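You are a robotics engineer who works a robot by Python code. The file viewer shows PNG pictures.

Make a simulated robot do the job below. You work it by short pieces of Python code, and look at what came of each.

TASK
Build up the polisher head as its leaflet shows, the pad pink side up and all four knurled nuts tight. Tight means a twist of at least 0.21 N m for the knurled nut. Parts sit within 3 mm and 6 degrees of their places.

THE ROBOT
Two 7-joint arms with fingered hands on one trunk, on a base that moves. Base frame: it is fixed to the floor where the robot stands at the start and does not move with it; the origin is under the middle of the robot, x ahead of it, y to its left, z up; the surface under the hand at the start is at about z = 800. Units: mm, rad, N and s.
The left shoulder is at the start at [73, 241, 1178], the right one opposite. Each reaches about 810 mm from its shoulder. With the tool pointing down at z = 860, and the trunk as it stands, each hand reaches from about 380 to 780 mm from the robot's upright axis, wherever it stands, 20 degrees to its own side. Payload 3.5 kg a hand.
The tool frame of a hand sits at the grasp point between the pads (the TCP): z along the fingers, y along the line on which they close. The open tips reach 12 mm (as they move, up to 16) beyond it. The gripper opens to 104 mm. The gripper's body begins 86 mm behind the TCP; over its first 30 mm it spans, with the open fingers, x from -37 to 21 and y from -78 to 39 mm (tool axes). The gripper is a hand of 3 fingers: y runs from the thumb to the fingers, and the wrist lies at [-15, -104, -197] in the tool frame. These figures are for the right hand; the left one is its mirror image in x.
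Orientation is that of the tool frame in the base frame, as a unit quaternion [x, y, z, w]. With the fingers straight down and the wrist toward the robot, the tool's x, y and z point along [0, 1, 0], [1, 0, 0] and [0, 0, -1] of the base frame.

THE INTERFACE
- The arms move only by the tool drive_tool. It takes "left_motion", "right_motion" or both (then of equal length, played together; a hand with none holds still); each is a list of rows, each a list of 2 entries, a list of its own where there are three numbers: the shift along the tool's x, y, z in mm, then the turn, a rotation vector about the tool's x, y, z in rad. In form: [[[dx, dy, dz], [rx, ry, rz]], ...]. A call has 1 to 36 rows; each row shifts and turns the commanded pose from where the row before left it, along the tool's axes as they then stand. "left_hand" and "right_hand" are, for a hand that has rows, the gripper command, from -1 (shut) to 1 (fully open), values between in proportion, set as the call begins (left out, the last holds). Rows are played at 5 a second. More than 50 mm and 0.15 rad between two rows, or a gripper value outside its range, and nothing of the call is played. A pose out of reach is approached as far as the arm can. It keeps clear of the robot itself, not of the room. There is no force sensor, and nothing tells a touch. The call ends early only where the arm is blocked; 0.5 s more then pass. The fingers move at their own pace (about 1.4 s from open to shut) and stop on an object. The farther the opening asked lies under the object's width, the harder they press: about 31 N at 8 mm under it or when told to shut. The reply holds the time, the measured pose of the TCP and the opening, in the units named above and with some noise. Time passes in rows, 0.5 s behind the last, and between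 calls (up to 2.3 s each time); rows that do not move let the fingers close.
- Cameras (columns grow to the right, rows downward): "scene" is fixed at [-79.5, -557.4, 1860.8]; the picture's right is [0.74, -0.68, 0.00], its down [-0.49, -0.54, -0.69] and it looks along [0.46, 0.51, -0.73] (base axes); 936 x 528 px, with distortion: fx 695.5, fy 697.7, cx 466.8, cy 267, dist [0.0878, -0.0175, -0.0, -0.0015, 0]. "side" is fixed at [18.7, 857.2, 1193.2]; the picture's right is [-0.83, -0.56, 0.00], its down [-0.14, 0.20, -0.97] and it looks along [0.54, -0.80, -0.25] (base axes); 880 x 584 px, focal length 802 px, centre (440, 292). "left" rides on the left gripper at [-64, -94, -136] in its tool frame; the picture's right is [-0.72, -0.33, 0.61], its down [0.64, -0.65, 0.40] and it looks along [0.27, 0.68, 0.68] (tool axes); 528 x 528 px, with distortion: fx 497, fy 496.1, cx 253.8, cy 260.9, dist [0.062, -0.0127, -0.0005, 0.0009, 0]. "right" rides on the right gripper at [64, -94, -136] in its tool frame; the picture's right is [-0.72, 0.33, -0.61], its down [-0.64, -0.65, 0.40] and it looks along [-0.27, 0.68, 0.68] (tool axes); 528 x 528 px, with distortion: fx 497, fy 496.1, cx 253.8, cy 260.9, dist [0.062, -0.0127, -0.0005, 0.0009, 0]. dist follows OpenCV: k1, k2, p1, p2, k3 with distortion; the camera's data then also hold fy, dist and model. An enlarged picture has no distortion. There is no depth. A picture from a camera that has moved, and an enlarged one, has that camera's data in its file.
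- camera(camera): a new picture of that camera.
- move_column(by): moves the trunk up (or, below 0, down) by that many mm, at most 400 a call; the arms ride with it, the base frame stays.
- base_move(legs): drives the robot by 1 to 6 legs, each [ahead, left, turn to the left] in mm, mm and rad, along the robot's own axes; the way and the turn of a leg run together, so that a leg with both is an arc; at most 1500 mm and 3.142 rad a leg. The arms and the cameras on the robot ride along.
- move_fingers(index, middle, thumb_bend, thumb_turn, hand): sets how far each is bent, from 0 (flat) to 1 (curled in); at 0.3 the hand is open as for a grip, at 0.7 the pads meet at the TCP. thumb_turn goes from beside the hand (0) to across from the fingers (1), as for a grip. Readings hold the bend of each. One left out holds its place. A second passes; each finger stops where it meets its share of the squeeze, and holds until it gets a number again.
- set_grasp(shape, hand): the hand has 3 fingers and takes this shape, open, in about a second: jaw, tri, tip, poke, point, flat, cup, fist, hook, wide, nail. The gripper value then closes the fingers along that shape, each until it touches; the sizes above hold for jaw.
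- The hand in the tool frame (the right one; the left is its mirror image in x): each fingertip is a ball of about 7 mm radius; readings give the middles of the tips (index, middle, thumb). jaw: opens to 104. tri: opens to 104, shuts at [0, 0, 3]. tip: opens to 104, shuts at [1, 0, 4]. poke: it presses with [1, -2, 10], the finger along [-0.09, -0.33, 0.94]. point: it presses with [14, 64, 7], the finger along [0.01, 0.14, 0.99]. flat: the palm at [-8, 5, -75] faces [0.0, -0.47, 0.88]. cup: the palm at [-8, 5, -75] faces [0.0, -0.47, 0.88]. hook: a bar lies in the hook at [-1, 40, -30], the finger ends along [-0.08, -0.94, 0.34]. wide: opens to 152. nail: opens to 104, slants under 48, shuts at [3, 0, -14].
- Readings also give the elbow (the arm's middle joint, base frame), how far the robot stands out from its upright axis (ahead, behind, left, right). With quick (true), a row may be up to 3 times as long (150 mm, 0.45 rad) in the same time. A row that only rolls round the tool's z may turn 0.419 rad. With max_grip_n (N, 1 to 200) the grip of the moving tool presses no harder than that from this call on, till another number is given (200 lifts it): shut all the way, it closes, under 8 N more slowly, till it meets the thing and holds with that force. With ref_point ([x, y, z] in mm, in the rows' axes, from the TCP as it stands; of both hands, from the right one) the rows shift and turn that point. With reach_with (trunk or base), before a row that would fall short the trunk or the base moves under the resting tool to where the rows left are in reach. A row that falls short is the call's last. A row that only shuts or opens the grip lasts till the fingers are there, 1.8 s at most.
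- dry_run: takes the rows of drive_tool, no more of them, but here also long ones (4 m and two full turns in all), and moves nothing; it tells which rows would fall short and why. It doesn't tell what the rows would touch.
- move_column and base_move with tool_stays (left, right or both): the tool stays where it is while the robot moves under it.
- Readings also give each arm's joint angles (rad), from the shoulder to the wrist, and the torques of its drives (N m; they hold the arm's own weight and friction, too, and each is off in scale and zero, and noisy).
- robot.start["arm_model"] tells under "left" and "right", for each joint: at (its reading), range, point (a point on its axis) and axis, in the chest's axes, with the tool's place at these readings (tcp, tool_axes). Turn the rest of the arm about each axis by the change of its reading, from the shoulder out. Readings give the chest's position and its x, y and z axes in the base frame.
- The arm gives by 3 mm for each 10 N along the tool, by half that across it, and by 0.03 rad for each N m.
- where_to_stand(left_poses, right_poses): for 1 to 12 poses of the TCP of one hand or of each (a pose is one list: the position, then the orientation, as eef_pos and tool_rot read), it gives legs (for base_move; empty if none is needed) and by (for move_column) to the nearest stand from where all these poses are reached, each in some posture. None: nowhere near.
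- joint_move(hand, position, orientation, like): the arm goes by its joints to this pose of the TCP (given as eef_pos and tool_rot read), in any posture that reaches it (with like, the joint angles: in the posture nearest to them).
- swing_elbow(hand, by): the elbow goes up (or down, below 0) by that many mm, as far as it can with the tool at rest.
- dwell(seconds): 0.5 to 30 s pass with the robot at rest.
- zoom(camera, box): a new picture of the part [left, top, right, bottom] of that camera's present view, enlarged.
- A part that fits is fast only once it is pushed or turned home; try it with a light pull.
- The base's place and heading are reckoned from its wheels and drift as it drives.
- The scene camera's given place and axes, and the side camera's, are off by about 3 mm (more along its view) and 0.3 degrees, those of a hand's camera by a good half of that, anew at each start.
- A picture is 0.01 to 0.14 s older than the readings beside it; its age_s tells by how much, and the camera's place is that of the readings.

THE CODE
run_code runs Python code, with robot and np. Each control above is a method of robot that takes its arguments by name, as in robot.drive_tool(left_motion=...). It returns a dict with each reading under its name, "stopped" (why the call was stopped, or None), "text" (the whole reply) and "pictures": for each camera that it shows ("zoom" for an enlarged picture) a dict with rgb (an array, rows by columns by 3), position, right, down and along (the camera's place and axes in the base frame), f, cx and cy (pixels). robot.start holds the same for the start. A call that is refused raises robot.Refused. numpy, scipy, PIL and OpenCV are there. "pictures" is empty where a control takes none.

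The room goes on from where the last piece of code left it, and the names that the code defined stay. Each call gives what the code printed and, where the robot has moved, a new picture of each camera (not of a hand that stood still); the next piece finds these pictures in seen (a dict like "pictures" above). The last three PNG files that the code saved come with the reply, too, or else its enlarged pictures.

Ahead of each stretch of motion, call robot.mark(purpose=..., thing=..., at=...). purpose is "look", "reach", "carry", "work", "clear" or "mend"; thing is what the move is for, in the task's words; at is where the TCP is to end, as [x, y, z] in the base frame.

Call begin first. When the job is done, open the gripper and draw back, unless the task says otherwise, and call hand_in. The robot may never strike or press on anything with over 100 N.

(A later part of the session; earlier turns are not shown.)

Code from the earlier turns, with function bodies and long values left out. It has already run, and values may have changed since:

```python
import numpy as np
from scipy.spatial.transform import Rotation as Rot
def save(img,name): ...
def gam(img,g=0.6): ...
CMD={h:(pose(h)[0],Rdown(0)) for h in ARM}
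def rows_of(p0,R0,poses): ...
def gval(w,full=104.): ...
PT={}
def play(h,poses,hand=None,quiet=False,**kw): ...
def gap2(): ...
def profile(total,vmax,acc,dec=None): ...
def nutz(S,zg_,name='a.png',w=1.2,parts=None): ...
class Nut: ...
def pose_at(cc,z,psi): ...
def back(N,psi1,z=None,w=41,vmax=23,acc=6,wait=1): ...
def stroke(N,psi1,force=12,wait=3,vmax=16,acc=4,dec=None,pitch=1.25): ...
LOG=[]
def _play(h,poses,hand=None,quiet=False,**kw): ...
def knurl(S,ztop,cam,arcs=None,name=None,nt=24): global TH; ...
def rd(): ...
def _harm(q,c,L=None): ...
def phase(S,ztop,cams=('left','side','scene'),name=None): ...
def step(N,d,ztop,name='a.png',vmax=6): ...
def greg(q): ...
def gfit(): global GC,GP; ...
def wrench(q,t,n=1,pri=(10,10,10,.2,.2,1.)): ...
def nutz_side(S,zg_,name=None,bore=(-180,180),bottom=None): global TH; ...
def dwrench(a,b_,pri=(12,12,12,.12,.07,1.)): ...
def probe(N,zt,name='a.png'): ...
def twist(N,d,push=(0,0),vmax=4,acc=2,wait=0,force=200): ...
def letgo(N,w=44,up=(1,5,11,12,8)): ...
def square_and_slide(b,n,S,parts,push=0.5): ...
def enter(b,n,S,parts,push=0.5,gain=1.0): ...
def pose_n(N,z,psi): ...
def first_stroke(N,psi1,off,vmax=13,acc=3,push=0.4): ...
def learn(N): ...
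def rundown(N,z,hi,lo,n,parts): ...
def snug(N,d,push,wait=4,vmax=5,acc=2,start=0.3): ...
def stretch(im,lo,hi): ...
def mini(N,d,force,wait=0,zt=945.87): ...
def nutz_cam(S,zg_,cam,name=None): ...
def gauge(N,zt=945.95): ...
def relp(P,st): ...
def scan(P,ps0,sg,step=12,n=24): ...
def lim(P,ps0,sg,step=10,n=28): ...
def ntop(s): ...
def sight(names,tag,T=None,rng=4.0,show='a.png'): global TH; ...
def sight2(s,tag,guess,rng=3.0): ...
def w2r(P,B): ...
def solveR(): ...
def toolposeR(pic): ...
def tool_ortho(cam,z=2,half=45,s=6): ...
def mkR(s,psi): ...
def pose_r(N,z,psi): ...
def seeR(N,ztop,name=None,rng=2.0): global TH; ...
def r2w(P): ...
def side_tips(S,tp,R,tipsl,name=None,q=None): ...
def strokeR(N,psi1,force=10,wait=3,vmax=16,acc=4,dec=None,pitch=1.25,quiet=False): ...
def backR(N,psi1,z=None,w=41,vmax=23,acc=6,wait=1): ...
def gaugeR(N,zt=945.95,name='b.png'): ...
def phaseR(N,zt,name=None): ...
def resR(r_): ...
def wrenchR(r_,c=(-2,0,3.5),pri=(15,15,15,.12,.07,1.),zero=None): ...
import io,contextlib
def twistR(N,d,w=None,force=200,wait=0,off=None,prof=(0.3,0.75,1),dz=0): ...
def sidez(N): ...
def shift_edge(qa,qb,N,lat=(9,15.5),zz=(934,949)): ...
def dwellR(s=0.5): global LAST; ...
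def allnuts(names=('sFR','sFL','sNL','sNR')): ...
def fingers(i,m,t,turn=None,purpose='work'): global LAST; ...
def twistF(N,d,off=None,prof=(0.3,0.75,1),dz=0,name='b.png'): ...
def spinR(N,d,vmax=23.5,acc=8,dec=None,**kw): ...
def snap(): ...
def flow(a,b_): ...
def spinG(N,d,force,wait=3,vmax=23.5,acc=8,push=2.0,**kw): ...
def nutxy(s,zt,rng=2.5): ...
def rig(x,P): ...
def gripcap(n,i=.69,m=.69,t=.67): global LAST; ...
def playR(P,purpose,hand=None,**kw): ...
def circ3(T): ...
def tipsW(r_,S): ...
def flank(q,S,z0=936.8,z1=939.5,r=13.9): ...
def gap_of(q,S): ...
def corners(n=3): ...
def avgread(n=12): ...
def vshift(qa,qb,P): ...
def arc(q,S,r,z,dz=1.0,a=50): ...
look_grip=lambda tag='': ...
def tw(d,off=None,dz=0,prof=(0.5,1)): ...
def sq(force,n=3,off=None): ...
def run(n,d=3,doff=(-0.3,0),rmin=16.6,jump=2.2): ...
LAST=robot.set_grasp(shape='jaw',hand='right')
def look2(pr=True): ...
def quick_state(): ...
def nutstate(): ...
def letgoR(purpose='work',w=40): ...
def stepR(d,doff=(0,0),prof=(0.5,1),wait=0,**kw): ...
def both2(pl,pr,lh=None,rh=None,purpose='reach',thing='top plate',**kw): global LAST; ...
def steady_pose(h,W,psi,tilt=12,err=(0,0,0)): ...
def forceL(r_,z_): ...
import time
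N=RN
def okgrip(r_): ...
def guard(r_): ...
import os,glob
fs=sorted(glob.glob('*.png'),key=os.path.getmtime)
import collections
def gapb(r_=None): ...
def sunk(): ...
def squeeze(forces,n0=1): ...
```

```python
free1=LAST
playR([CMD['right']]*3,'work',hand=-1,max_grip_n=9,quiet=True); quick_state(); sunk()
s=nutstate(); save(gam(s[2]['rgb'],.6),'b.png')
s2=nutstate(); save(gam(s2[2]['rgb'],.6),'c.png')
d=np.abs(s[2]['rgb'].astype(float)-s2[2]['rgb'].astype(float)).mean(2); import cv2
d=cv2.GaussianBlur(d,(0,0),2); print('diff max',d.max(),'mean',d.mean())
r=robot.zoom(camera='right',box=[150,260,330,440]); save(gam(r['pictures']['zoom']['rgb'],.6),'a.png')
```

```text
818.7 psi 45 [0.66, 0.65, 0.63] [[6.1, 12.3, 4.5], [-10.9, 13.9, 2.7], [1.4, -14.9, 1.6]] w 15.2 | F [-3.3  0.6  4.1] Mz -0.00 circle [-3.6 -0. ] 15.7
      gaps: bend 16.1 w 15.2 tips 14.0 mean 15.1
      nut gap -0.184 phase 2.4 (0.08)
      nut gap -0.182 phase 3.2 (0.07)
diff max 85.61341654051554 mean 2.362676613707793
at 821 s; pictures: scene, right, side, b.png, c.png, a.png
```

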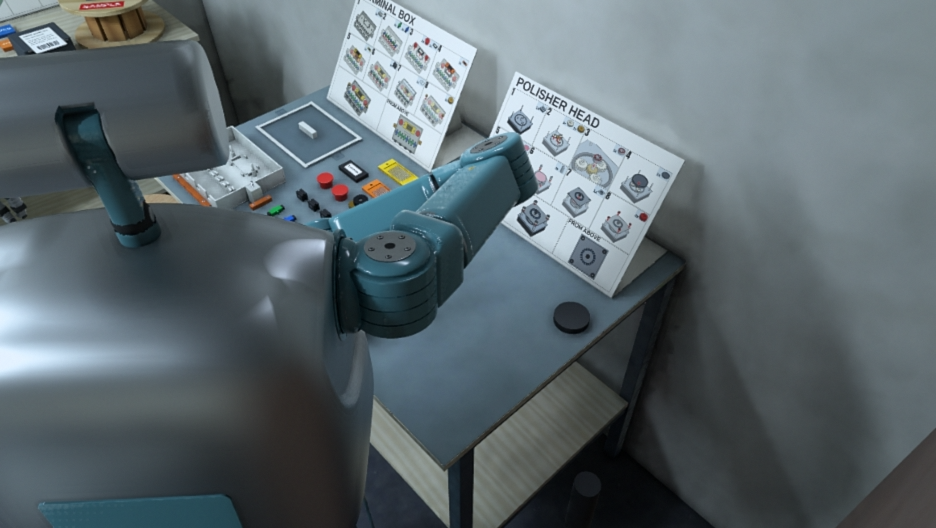

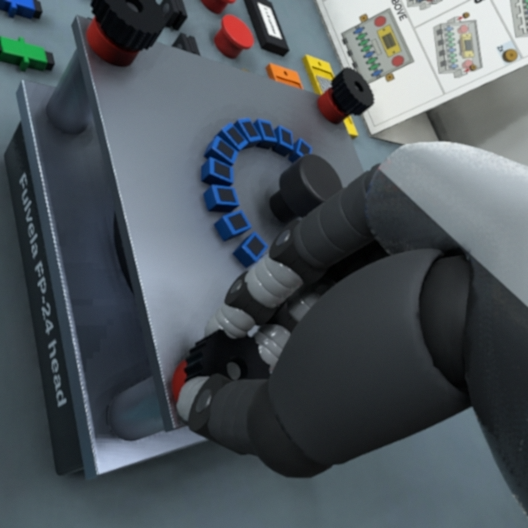

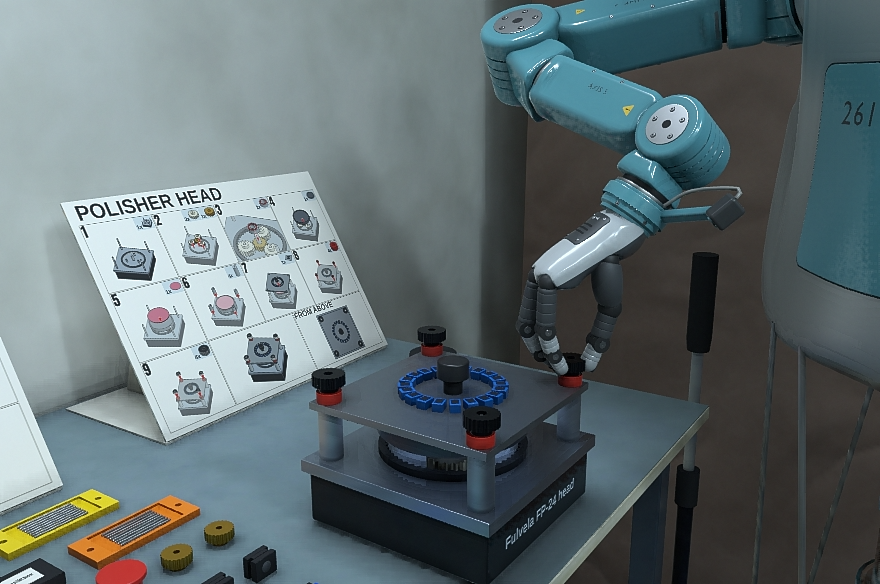

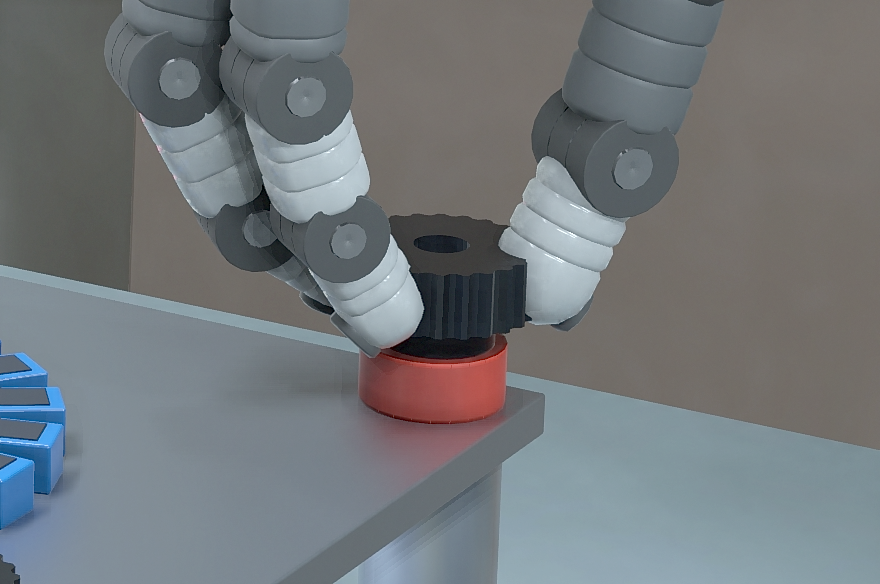

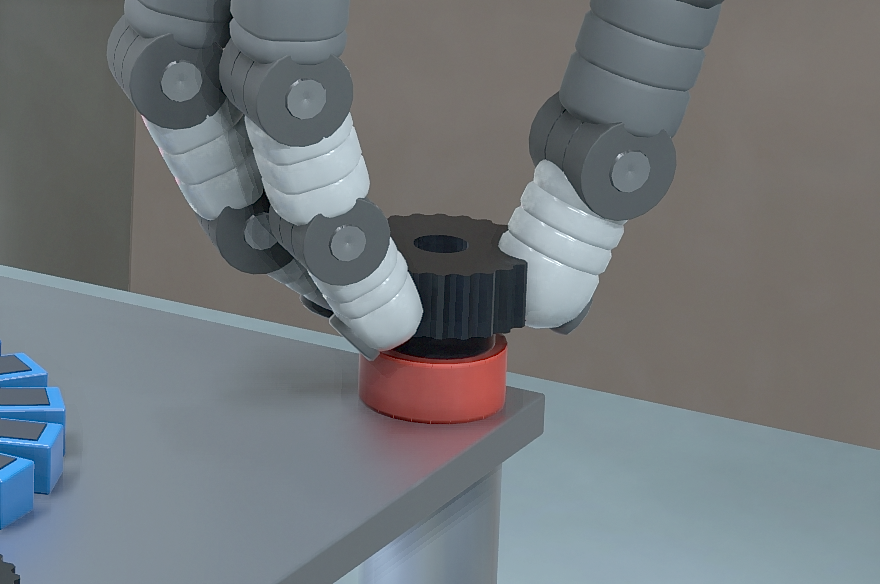

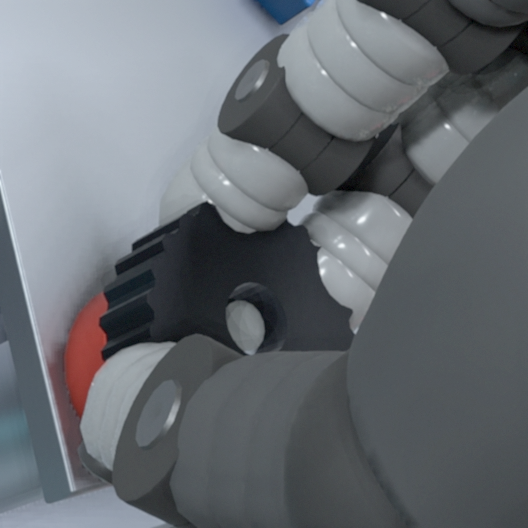

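```python
P=[pose_r(N,N.z,N.psi+x) for x in profile(55,14,5)]
playR(P,'mend',quiet=True); N.psi+=55; N.turned-=55; quick_state(); bad=sunk()
s=nutstate(); save(gam(s[2]['rgb'],.6),'b.png')
if bad: letgoR('mend'); print('LET GO'); s=nutstate()
```

```text
824.5 psi 100 [0.71, 0.65, 0.65] [[6.2, 7.4, 3.4], [-10.9, 12.7, 4.0], [6.3, -8.7, 1.2]] w 11.0 | F [-9.3  1.8  5.1] Mz 0.02 circle [-5.7 -0.7] 14.4
      gaps: bend 10.2 w 11.0 tips 4.8 mean 8.7
      nut gap -0.156 phase 5.6 (0.02)
LET GO
      nut gap 0.067 phase 11.1 (0.06)
at 827 s; pictures: scene, right, side, b.png
```

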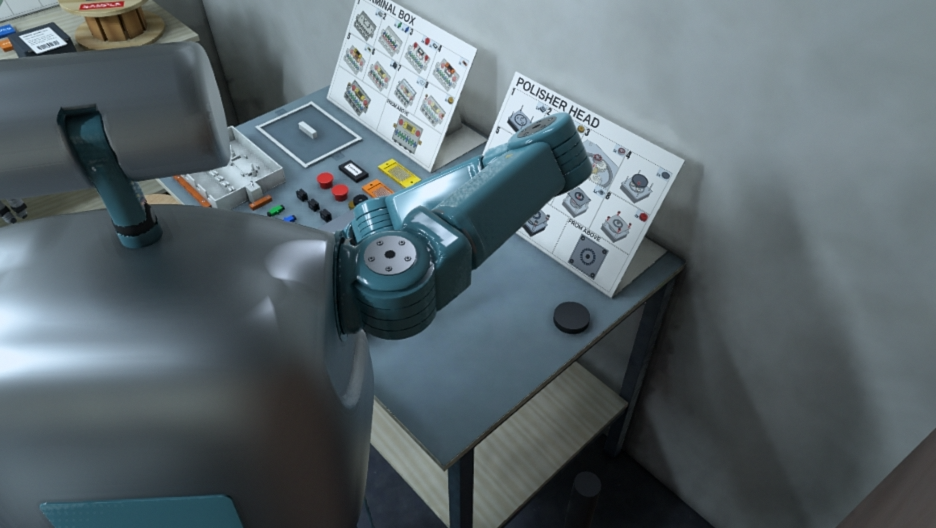

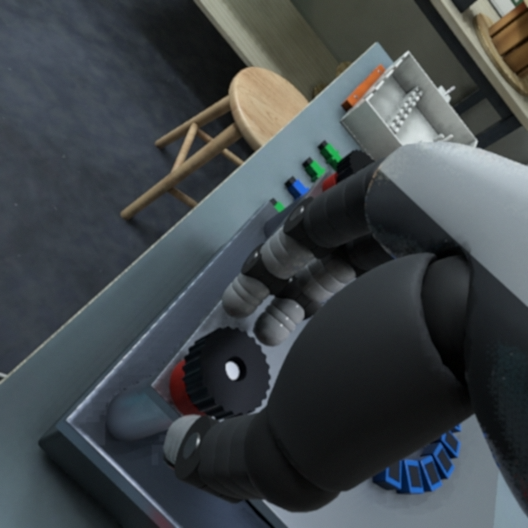

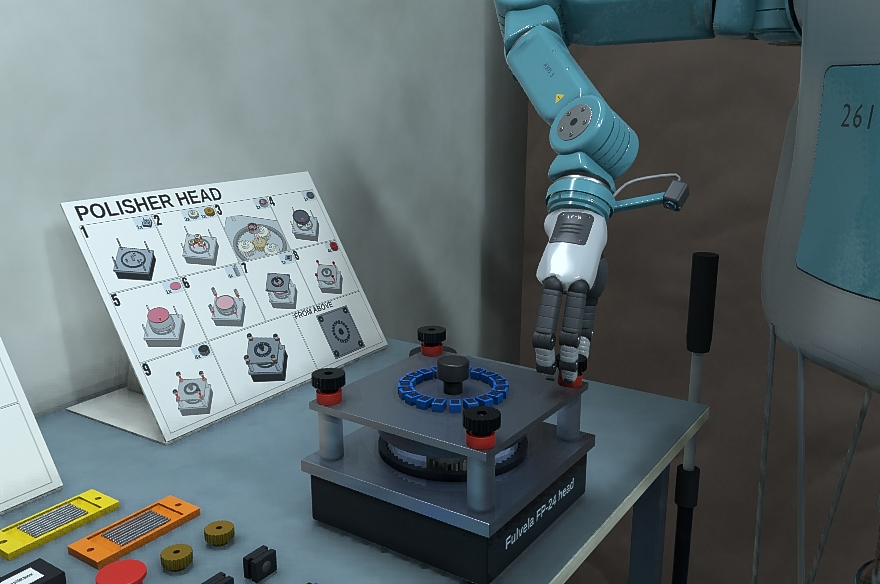

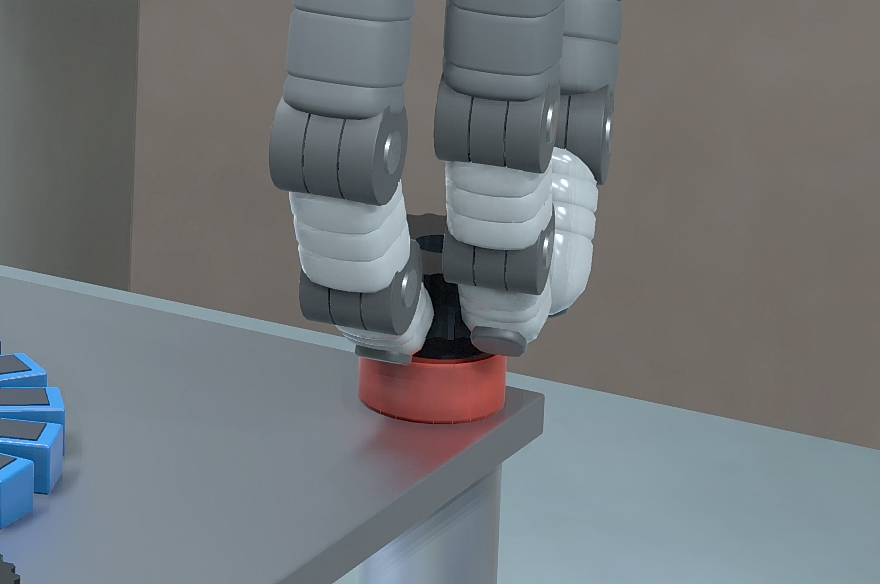

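```python
allnuts(('sFR','sFL','sNL')); print(seeR(N,946.0,'a.png',rng=3))
try: print(phaseR(N))
except Exception as e: print('ERR',e)
```

```text
827.0 {'sFR': (np.float64(-0.144), (10.2, 0.167)), 'sFL': (np.float64(-0.181), (9.6, 0.17)), 'sNL': (np.float64(-0.06), (11.1, 0.183))}
nut seen at [-1.14 -0.95] res 0.1 in hand [-1.51 -0.63 -2.82] tcp err [-0.63 -2.21 -1.9 ]
(array([-1.51, -0.63, -2.82]), array([-0.63, -2.21, -1.9 ]), array([-1.14, -0.95,  0.  ]))
ERR phaseR() missing 1 required positional argument: 'zt'
at 832 s; pictures: a.png
```

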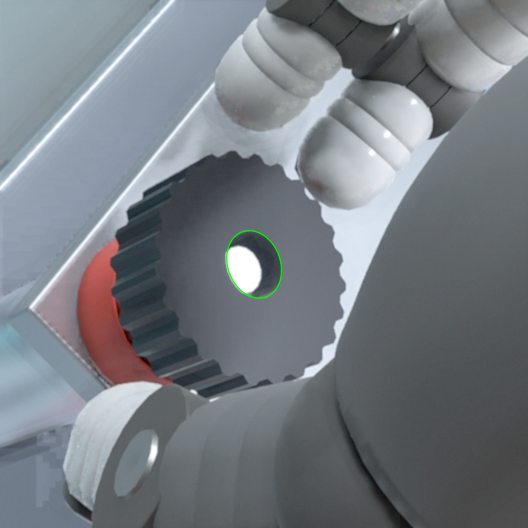

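```python
print(phaseR(N,946.0,'a.png'),phaseR(N,946.0)); s=nutstate(); save(gam(s[2]['rgb'],.6),'b.png')
for ps in (60,80,100,110,120,140,160,180):
    print(ps, robot.dry_run(right_motion=rows_of(*CMD['right'],[pose_r(N,N.z,100+(ps-100)*t) for t in np.linspace(.2,1,5)]))['text'][:90].replace('\n',' | '))
print(LAST['right_joint angles'])
```

```text
(10.7, 0.221) (10.7, 0.218)
      nut gap 0.398 phase 4.4 (0.02)
60 every row is in reach | right fingertips at the last pose, as now bent (base frame): [[322.0
80 every row is in reach | right fingertips at the last pose, as now bent (base frame): [[312.0
100 every row is in reach | right fingertips at the last pose, as now bent (base frame): [[302.0
110 every row is in reach | right fingertips at the last pose, as now bent (base frame): [[298.0
120 every row is in reach | right fingertips at the last pose, as now bent (base frame): [[293.0
140 every row is in reach | right fingertips at the last pose, as now bent (base frame): [[287.0
160 every row is in reach | right fingertips at the last pose, as now bent (base frame): [[284.0
180 every row is in reach | right fingertips at the last pose, as now bent (base frame): [[284.0
[1.696, 0.787, -2.236, 2.272, 0.497, -0.668, 1.141]
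at 839 s; pictures: scene, side, a.png, b.png
```

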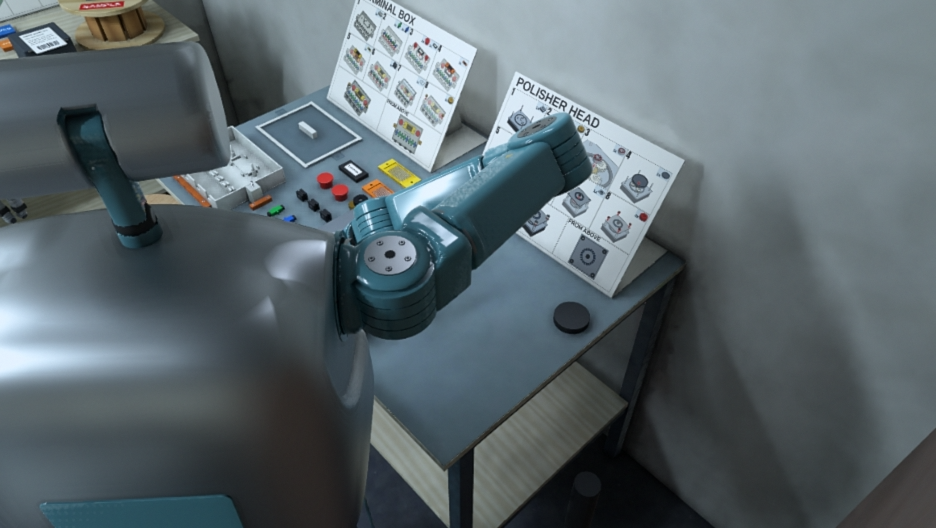

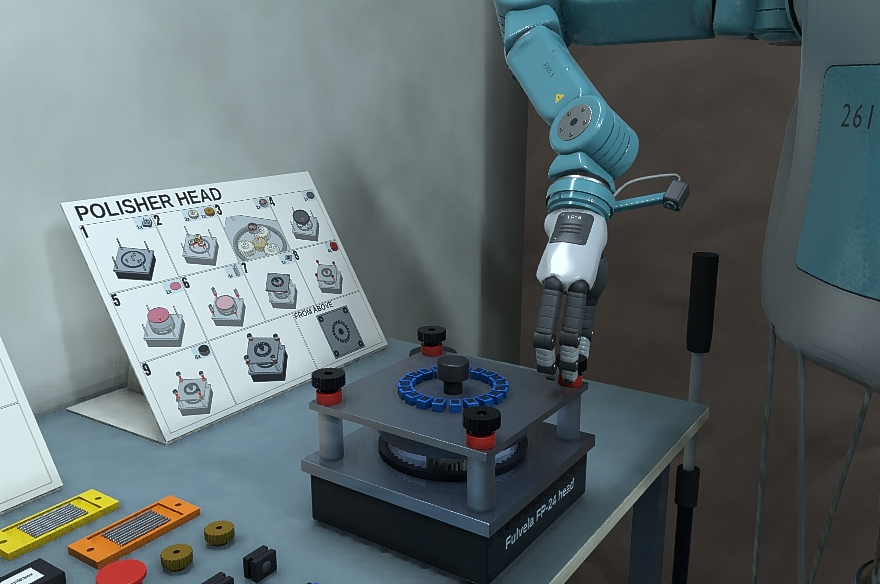

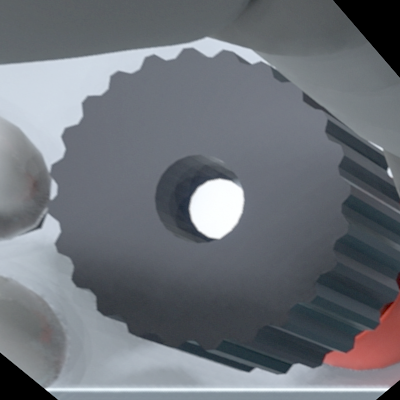

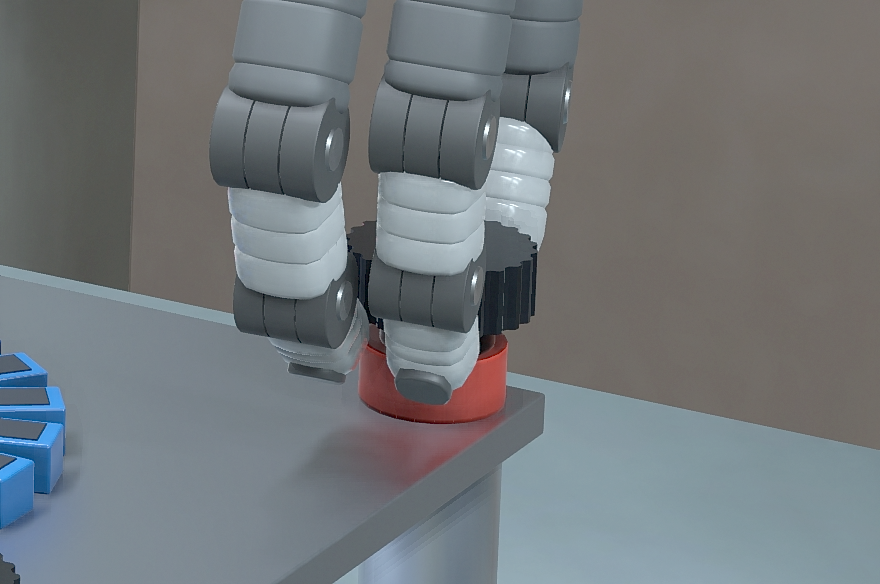

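```python
def ana(i,z,s):
    l=LOG[i]
    with contextlib.redirect_stdout(io.StringIO()): w=wrenchR(l,c=(-2,0,3),zero=resR(LOG[z]),pri=(40,40,40,.3,.3,1.))
    p=np.array(l['right_eef_pos']); R=Rot.from_quat(l['right_tool_rot']).as_matrix(); T=np.array([r2w(p+R@np.array(t)) for t in l['right_fingertips']])
    d=T-np.r_[PT[s][:2],946.1]; psi=np.degrees(np.arctan2(R[1,1],R[0,1]))
    print(i,l['clock'],'psi %.0f'%psi,'bend',l['right_bend'][:3],'w',l['right_gripper_width'],'F',w[:3].round(1),'M',w[3:].round(2),'r',np.hypot(d[:,0],d[:,1]).round(1),'dz',d[:,2].round(1))
for i in range(91,99): ana(i,90,'sNR')
print()
for i in (100,101,103,104): ana(i,99,'sNR')
print()
for i in (108,109): ana(i,107,'sNR')
for i in (112,113,114): ana(i,111,'sNR')
print()
for i in range(116,127): ana(i,115,'sNR')
print()
for i in range(128,142): ana(i,127,'sNR')
print()
for i in range(145,149): ana(i,144,'sNR')
for i in range(151,155): ana(i,150,'sNR')
for i in (157,158): ana(i,156,'sNR')
for i,z in ((161,160),(163,162),(166,165)): ana(i,z,'sFR')
```

```text
91 620.1 psi 33 bend [0.62, 0.63, 0.61] w 23.3 F [ 0.3 -0.4  2.6] M [ 0.01  0.01 -0.05] r [18.7 20.4 20.2] dz [-5.6 -6.2 -4.4]
92 621.6 psi 33 bend [0.63, 0.64, 0.63] w 18.3 F [3.7 1.6 5. ] M [ 0.01 -0.02  0.03] r [17.8 20.4 15.7] dz [-7.2 -6.2 -4.3]
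93 623.0 psi 17 bend [0.65, 0.64, 0.66] w 18.1 F [-1.3 -1.2  6.5] M [ 0.   -0.13  0.04] r [17.9 20.4 15.4] dz [-7.  -6.6 -6.8]
94 624.3 psi -5 bend [0.64, 0.65, 0.62] w 18.3 F [ 4.5 -0.1  6. ] M [ 0.15 -0.09 -0.04] r [17.8 20.2 15.7] dz [-8.1 -6.7 -6.3]
95 628.4 psi 176 bend [0.55, 0.55, 0.56] w 35.2 F [-1.9 -1.4  0. ] M [-0.49  0.41 -0.24] r [24.6 24.9 29.1] dz [-6.3 -6.2 -5.5]
96 629.6 psi 176 bend [0.64, 0.65, 0.64] w 17.4 F [ 0.7 -3.2  2.7] M [-0.32  0.17 -0.09] r [13.3 15.6 19.9] dz [-5.1 -5.8 -4.9]
97 632.4 psi 11 bend [0.64, 0.63, 0.65] w 16.0 F [-2.   0.7  6.1] M [-0.03 -0.06  0.07] r [18.1 18.2 14.5] dz [-7.7 -9.1 -6.5]
98 633.4 psi 3 bend [0.65, 0.61, 0.68] w 15.8 F [-0.9  1.   4. ] M [-0.12 -0.25  0.11] r [18.6 20.6 12.5] dz [-5.  -6.  -4.7]

100 635.5 psi 3 bend [0.66, 0.65, 0.55] w 25.0 F [-2.2 -3.   3. ] M [ 0.26 -0.07  0.06] r [18.2 19.1 23.5] dz [-5.2 -5.7 -4.6]
101 636.5 psi 3 bend [0.64, 0.66, 0.55] w 26.2 F [ 2.  -3.8  1.5] M [ 0.18 -0.15  0.04] r [17.6 22.4 24.6] dz [-6.3 -5.4 -5.3]
103 646.0 psi 13 bend [0.71, 0.71, 0.78] w 3.6 F [ -3.4 -14.1   2.5] M [ 0.27  0.23 -0.11] r [16.3 17.2 19.5] dz [-4.8 -5.9  3.2]
104 647.0 psi 12 bend [0.56, 0.55, 0.83] w 28.4 F [ -3.1 -30.8  -9.3] M [ 0.83  0.26 -0.09] r [42.8 45.2 20.2] dz [-4.6 -4.9  3.8]

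108 656.5 psi -95 bend [0.58, 0.6, 0.67] w 22.4 F [-0.1  5.6  0.9] M [ 0.13 -0.2   0.14] r [21.5 18.  18.6] dz [-10.2  -9.3  -8.2]
109 660.8 psi 15 bend [0.62, 0.63, 0.66] w 7.7 F [-7.  -2.1  5.1] M [-0.29  0.11  0.03] r [15.  15.1 15.5] dz [-8.8 -8.8 -6.6]
112 669.5 psi 80 bend [0.7, 0.7, 0.68] w 1.0 F [-1.5  1.3 21.3] M [ 0.3   0.37 -0.32] r [11.3  9.7 10.1] dz [ 9.4 10.3 10. ]
113 670.7 psi 58 bend [0.67, 0.71, 0.66] w 6.9 F [-1.8 -0.3 22.5] M [ 0.33  0.16 -0.03] r [14.   8.7 11.1] dz [4.6 6.2 7.5]
114 671.8 psi 58 bend [0.7, 0.71, 0.69] w 7.6 F [-1.3 -0.5 -2.1] M [ 0.16  0.14 -0.1 ] r [ 9.2 10.  15.5] dz [14.9 15.2 13.8]

116 674.9 psi 54 bend [0.64, 0.65, 0.61] w 19.6 F [-0.4 -0.5 -2.5] M [-0.12 -0.14  0.19] r [19.2 19.3 18.7] dz [-8.9 -9.2 -7.5]
117 675.6 psi 50 bend [0.65, 0.65, 0.61] w 19.5 F [-1.4 -1.8 -2.4] M [-0.12 -0.03  0.16] r [18.9 19.3 17.8] dz [-8.7 -9.3 -7.9]
118 676.3 psi 46 bend [0.65, 0.64, 0.61] w 19.5 F [-3.1 -1.2 -3.8] M [ 0.27 -0.12  0.23] r [18.  19.8 18.2] dz [-7.6 -7.5 -6.7]
119 677.1 psi 42 bend [0.64, 0.61, 0.66] w 19.8 F [-1.2  0.7  3.5] M [ 0.11 -0.13  0.02] r [18.9 20.  17.3] dz [-7.2 -9.1 -7.1]
120 678.9 psi 42 bend [0.64, 0.66, 0.63] w 17.4 F [-1.3  2.1 -0.3] M [ 0.23  0.04 -0.07] r [18.9 18.1 15.7] dz [-7.5 -7.6 -6.6]
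121 679.9 psi 42 bend [0.56, 0.66, 0.63] w 28.0 F [-0.9 -2.1  1.5] M [ 0.06 -0.01  0.01] r [29.7 17.1 15.9] dz [-6.1 -6.2 -5.1]
122 680.6 psi 37 bend [0.56, 0.66, 0.62] w 28.3 F [-2.  -3.4  0.2] M [0.36 0.   0.06] r [29.6 16.5 16.1] dz [-6.3 -6.4 -5.5]
123 681.2 psi 32 bend [0.56, 0.65, 0.62] w 28.5 F [-0.9 -4.6 -2.1] M [ 0.3  -0.06  0.15] r [30.9 16.6 15.9] dz [-6.8 -6.2 -5. ]
124 682.1 psi 28 bend [0.56, 0.65, 0.62] w 29.0 F [-0.2 -2.5 -2.1] M [0.26 0.03 0.01] r [30.1 15.7 16.9] dz [-7.6 -7.2 -5.8]
125 683.5 psi 28 bend [0.56, 0.66, 0.62] w 32.2 F [-5.5 -6.4 -1.9] M [0.15 0.19 0.01] r [34.1 16.5 19. ] dz [-7.5 -8.2 -6.8]
126 684.4 psi 28 bend [0.56, 0.63, 0.54] w 42.0 F [-2.3 -2.8 -0.5] M [ 0.32  0.04 -0.02] r [32.2 16.8 28.1] dz [-7.9 -9.5 -8. ]

128 687.5 psi 45 bend [0.64, 0.63, 0.61] w 19.8 F [ 1.2 -0.1  1.1] M [-0.05 -0.13  0.15] r [20.2 19.9 16.9] dz [-5.5 -5.8 -4.3]
129 688.6 psi 42 bend [0.66, 0.64, 0.59] w 19.8 F [-0.3 -2.4 -4.1] M [-0.17 -0.19  0.23] r [18.  19.7 17.8] dz [-4.8 -5.7 -4.3]
130 689.3 psi 39 bend [0.66, 0.63, 0.59] w 19.7 F [-0.6 -2.4 -4.8] M [ 0.29 -0.23  0.26] r [17.9 19.9 18.5] dz [-4.6 -4.5 -3.8]
131 689.9 psi 37 bend [0.66, 0.63, 0.59] w 19.7 F [-0.1 -0.8 -3.6] M [ 0.2 -0.3  0.3] r [18.1 19.7 18.4] dz [-4.6 -4.5 -3.7]
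132 690.6 psi 33 bend [0.66, 0.63, 0.59] w 19.6 F [-1.2 -3.9 -4.8] M [ 0.26 -0.22  0.33] r [17.8 18.2 19.6] dz [-4.4 -4.4 -3.4]
133 691.4 psi 31 bend [0.63, 0.63, 0.63] w 20.5 F [-1.1 -2.4 -1. ] M [ 0.09 -0.12  0.23] r [19.1 19.7 18.5] dz [-5.5 -4.4 -3.6]
134 692.7 psi 31 bend [0.63, 0.62, 0.62] w 21.4 F [-0.9 -2.1 -2.3] M [-0.09 -0.19  0.25] r [20.8 22.3 17.4] dz [-5.5 -4.6 -4. ]
135 693.7 psi 30 bend [0.64, 0.63, 0.63] w 21.2 F [ -5.8 -14.8  -2.4] M [0.27 0.09 0.08] r [17.5 19.8 19.6] dz [-4.6 -4.9 -4.7]
136 694.6 psi 27 bend [0.65, 0.63, 0.61] w 20.3 F [-4.8 -8.9 -2.5] M [ 0.16 -0.08  0.21] r [18.1 18.9 19.9] dz [-3.7 -4.9 -3.5]
137 695.6 psi 25 bend [0.63, 0.63, 0.63] w 21.2 F [-2.5 -6.3  1.8] M [ 0.11 -0.02  0.2 ] r [17.7 18.6 20.3] dz [-4.6 -4.7 -3.4]
138 696.3 psi 22 bend [0.65, 0.63, 0.64] w 20.9 F [-1.8 -4.9  1.1] M [ 0.16 -0.27  0.34] r [18.2 18.9 20. ] dz [-2.6 -4.9 -3.6]
139 697.5 psi 22 bend [0.66, 0.62, 0.62] w 14.9 F [-2.6 -5.4 -2.9] M [ 0.27 -0.17  0.35] r [17.3 20.  17.8] dz [-3.9 -5.2 -4.4]
140 698.3 psi 19 bend [0.66, 0.62, 0.62] w 14.6 F [-2.9 -2.4 -0.5] M [ 0.12 -0.35  0.36] r [17.3 20.6 17.9] dz [-3.8 -4.9 -4.3]
141 699.3 psi 16 bend [0.69, 0.65, 0.64] w 11.9 F [-1.8  0.4  3. ] M [ 0.14 -0.49  0.4 ] r [14.5 15.7 14.8] dz [-3.  -3.3 -1.5]

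145 705.5 psi 55 bend [0.64, 0.63, 0.59] w 22.0 F [-1.5 -0.9 -0.6] M [ 0.24  0.09 -0.06] r [18.9 20.4 19.4] dz [-3.7 -4.4 -3.5]
146 706.3 psi 55 bend [0.65, 0.64, 0.6] w 19.0 F [-1.9 -1.5 -1. ] M [ 0.18  0.03 -0.02] r [18.9 20.1 18.9] dz [-3.8 -4.  -2.3]
147 707.3 psi 55 bend [0.69, 0.64, 0.61] w 14.2 F [-5.4 -1.3  0.9] M [ 0.13 -0.04  0.01] r [18.7 18.8 17. ] dz [-3.7 -5.2 -3.4]
148 708.2 psi 52 bend [0.69, 0.63, 0.61] w 13.7 F [-8.5 -0.6  3.7] M [ 0.23 -0.1   0.11] r [17.1 19.6 17.8] dz [-2.7 -5.6 -2.1]
151 715.4 psi 55 bend [0.61, 0.94, 0.61] w 24.6 F [ 0.6  0.4 -2.4] M [ 0.   -0.07 -0.04] r [19.2 10.4 18.2] dz [-5.5 46.8 -5.2]
152 716.3 psi 55 bend [0.62, 1.0, 0.62] w 21.0 F [-2.   0.6 -3.1] M [ 0.39  0.04 -0.05] r [17.9  9.8 18.5] dz [-6.  54.5 -6.2]
153 717.2 psi 52 bend [0.62, 1.0, 0.62] w 21.5 F [ 0.9  1.5 -5.5] M [ 0.07 -0.06  0.05] r [17.6 11.  18.9] dz [-5.8 56.9 -3.9]
154 718.2 psi 49 bend [0.67, 1.0, 0.62] w 20.3 F [ 1.1  3.5 -1. ] M [ 0.32 -0.22  0.05] r [13.4 10.1 14.2] dz [-4.9 56.2 -4.7]
157 724.8 psi 62 bend [0.63, 0.64, 0.62] w 20.6 F [ 0.6 -0.2  2.6] M [ 0.17  0.02 -0.01] r [17.6 19.4 18.4] dz [-6.2 -6.1 -5.7]
158 726.1 psi 22 bend [0.63, 0.62, 0.62] w 22.0 F [-0.3 -2.3  4.7] M [0.18 0.   0.08] r [19.8 21.6 20.2] dz [-4.  -4.  -4.2]
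161 733.0 psi 50 bend [0.63, 0.63, 0.62] w 21.7 F [-1.4  0.9  2.8] M [ 0.06  0.07 -0.08] r [21.  20.5 19.4] dz [-4.4 -3.9 -3.6]
163 748.0 psi 50 bend [0.75, 0.74, 0.8] w 0.1 F [-0.1  0.3 -0.2] M [ 0.05  0.05 -0.06] r [14.4  5.6 20.3] dz [27.7 26.7 34.4]
166 763.6 psi 50 bend [0.7, 0.69, 0.62] w 10.3 F [-1.1 -7.2 18.4] M [ 0.24  0.14 -0.03] r [14.5 17.7 11.7] dz [4.3 4.6 5.5]
at 839 s; pictures: none, as the robot has not moved
```

```python
N.z=944.8; N.off=np.array([-0.4,-1.6]); 
P=[pose_r(N,942.6+2.2*t,100-30*t) for t in (.15,.45,.8,1)]
playR(P,'reach',quiet=True); N.psi=70; free1=LAST
print(LAST['clock'],LAST['right_bend'],seeR(N,946.0,'a.png',rng=3)); print(phaseR(N,946.0)); s=nutstate(); save(gam(s[2]['rgb'],.6),'b.png')
```

```text
nut seen at [-0.05  0.11] res 0.1 in hand [-2.19 -0.   -0.48] tcp err [-0.65 -1.39 -1.7 ]
841.9 [0.55, 0.55, 0.53, 1.0] (array([-2.19, -0.  , -0.48]), array([-0.65, -1.39, -1.7 ]), array([-0.05,  0.11,  0.  ]))
(10.7, 0.175)
      nut gap -0.060 phase 10.8 (0.10)
at 846 s; pictures: scene, right, side, a.png, b.png
```

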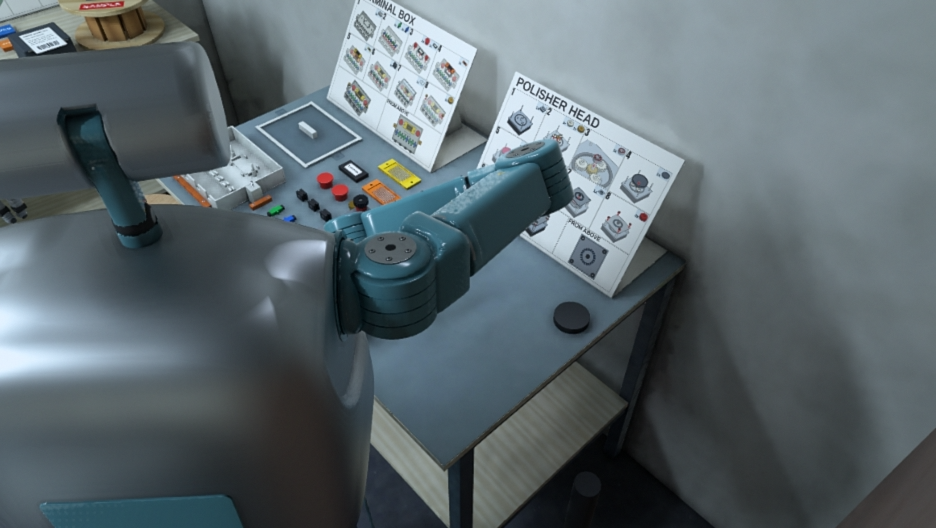

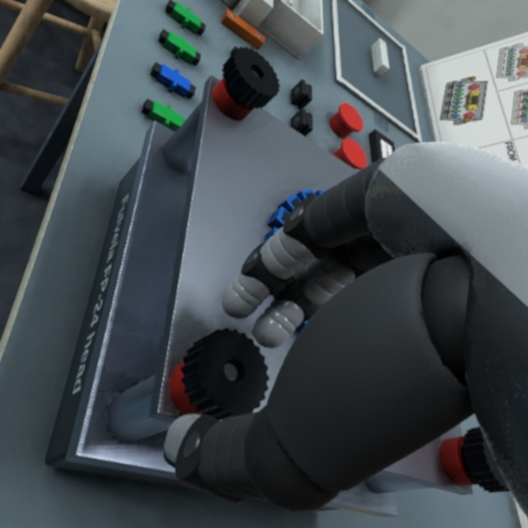

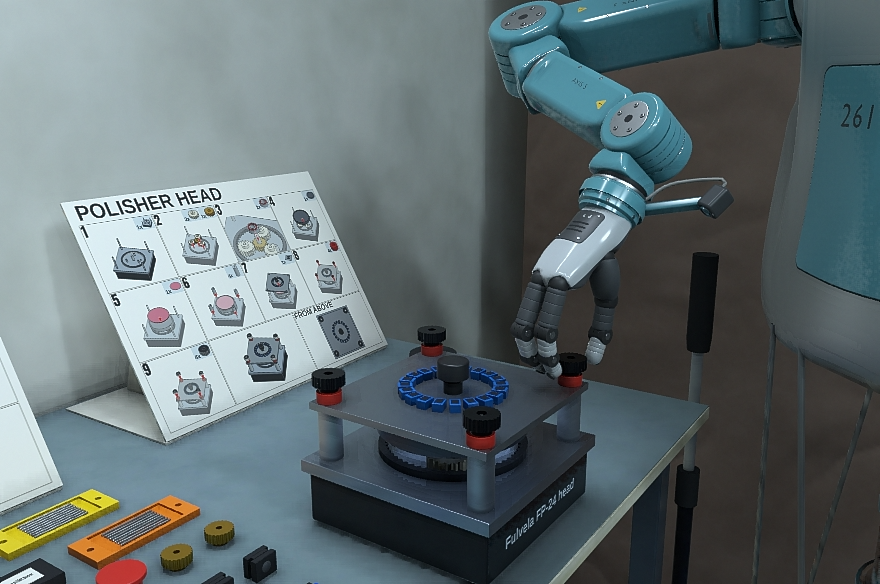

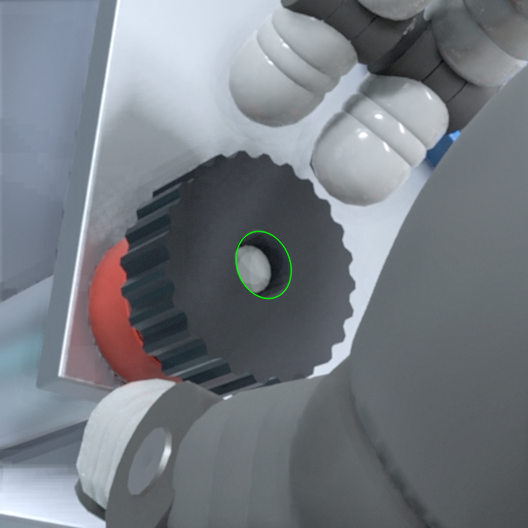

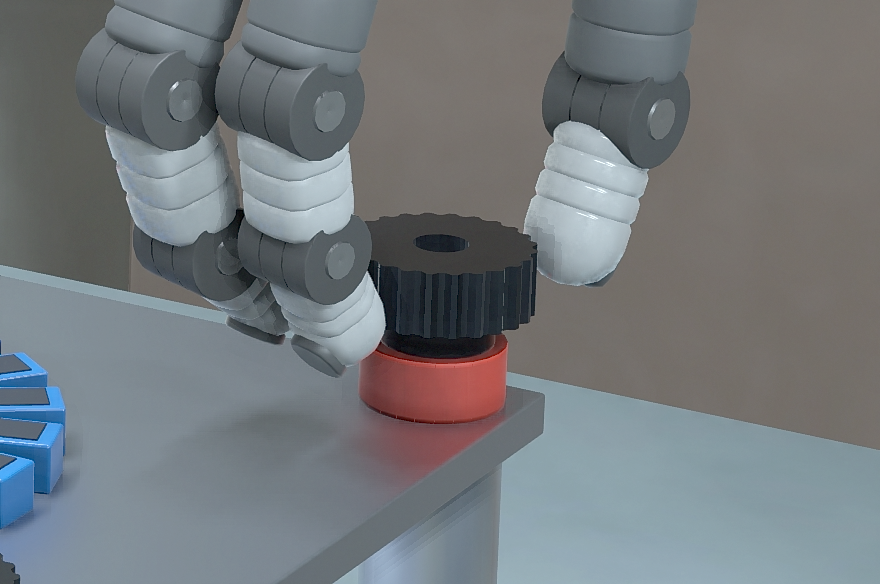

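```python
def tplay(P,purpose='work',**kw):
    robot.mark(purpose=purpose,thing='knurled nut',at=r2w(P[-1][0]).tolist()); c0=LAST['clock']; t=time.time(); play('right',P,quiet=True,**kw); print('   wall %.1f s for %d rows'%(time.time()-t,len(P)))
N.off=np.array([0.5,-1.9]); a=pose_r(N,N.z,N.psi)
tplay([a]*3,hand=-1,max_grip_n=10); quick_state()
if sunk(): letgoR(); print('LET GO')
else:
    s=nutstate(); save(gam(s[2]['rgb'],.6),'b.png'); print(seeR(N,946.0,'a.png',rng=3))
```

```text
wall 5.9 s for 3 rows
847.8 psi 70 [0.66, 0.69, 0.61] [[5.4, 13.5, 3.4], [-11.3, 8.9, 3.7], [-1.3, -18.1, 2.1]] w 17.6 | F [ 5.  -5.4  2.7] Mz 0.14 circle [ 0.7 -2. ] 16.2
      gaps: bend 16.1 w 17.6 tips 15.3 mean 16.3
      nut gap -0.159 phase 10.9 (0.07)
nut seen at [-1.48 -0.97] res 0.08 in hand [ 1.9  -1.85  0.57] tcp err [ 1.45 -2.14 -0.66]
(array([ 1.9 , -1.85,  0.57]), array([ 1.45, -2.14, -0.66]), array([-1.48, -0.97,  0.  ]))
at 849 s; pictures: scene, right, side, b.png, a.png
```

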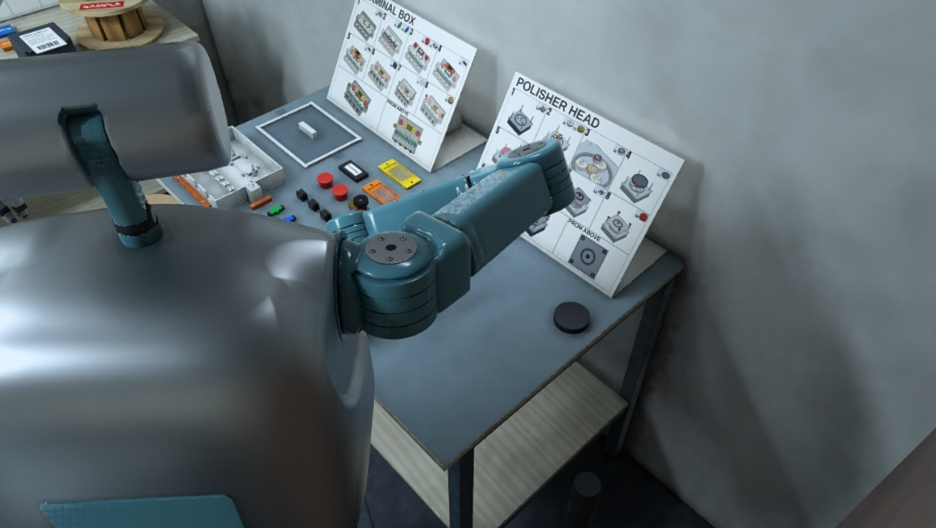

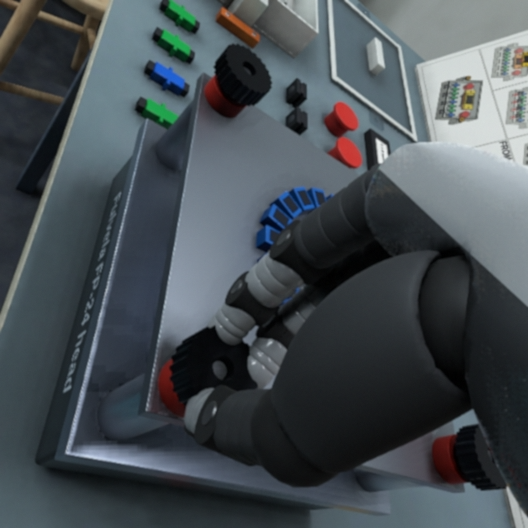

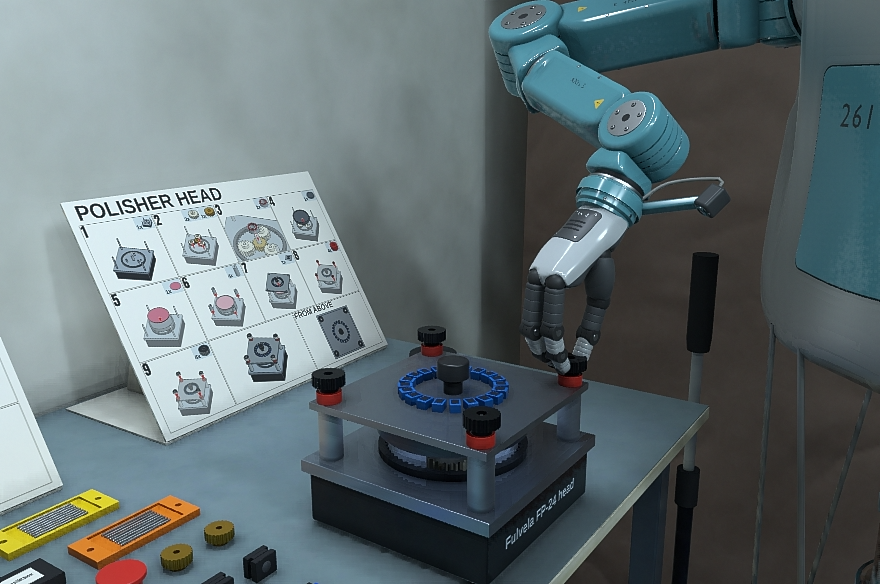

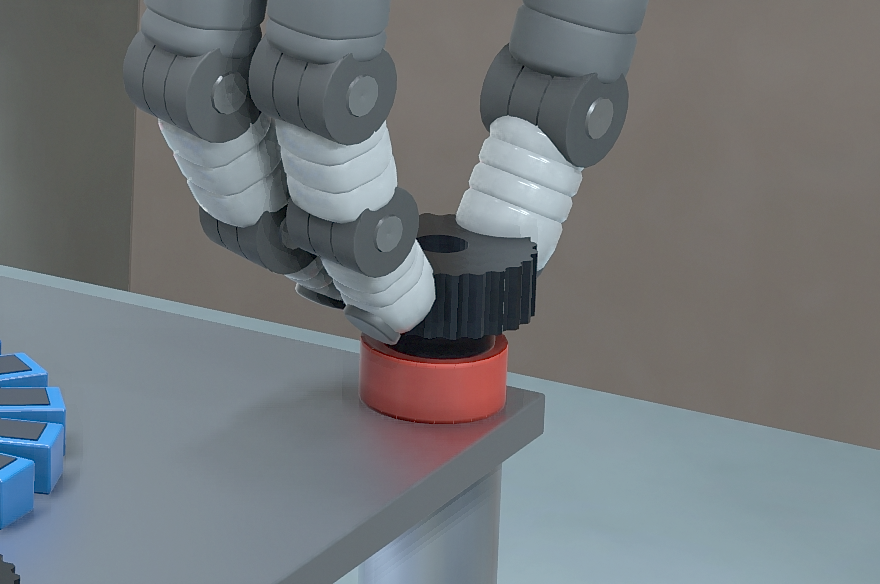

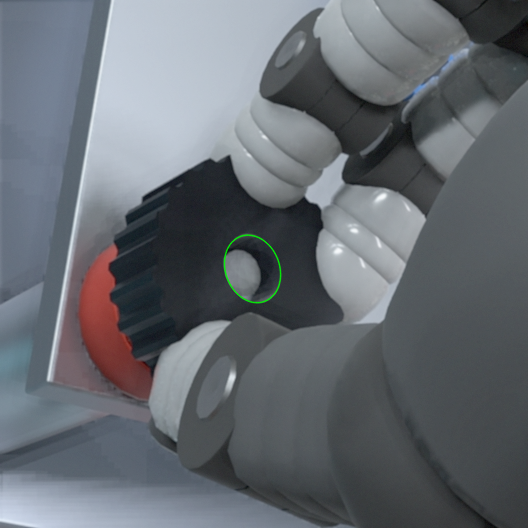

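```python
s=nutstate()
tplay([CMD['right']],hand=gval(40),max_grip_n=200); print(LAST['clock']); s=nutstate(); allnuts(('sFR','sFL','sNL'))
```

```text
nut gap -0.180 phase 11.7 (0.05)
   wall 5.1 s for 1 rows
852.7
      nut gap -0.068 phase 12.5 (0.11)
852.7 {'sFR': (np.float64(-0.143), (10.5, 0.171)), 'sFL': (np.float64(-0.175), (10.0, 0.166)), 'sNL': (np.float64(-0.06), (11.2, 0.183))}
at 855 s; pictures: scene, right, side, 3843_zoom.png, 3845_zoom.png, 3847_zoom.png
```

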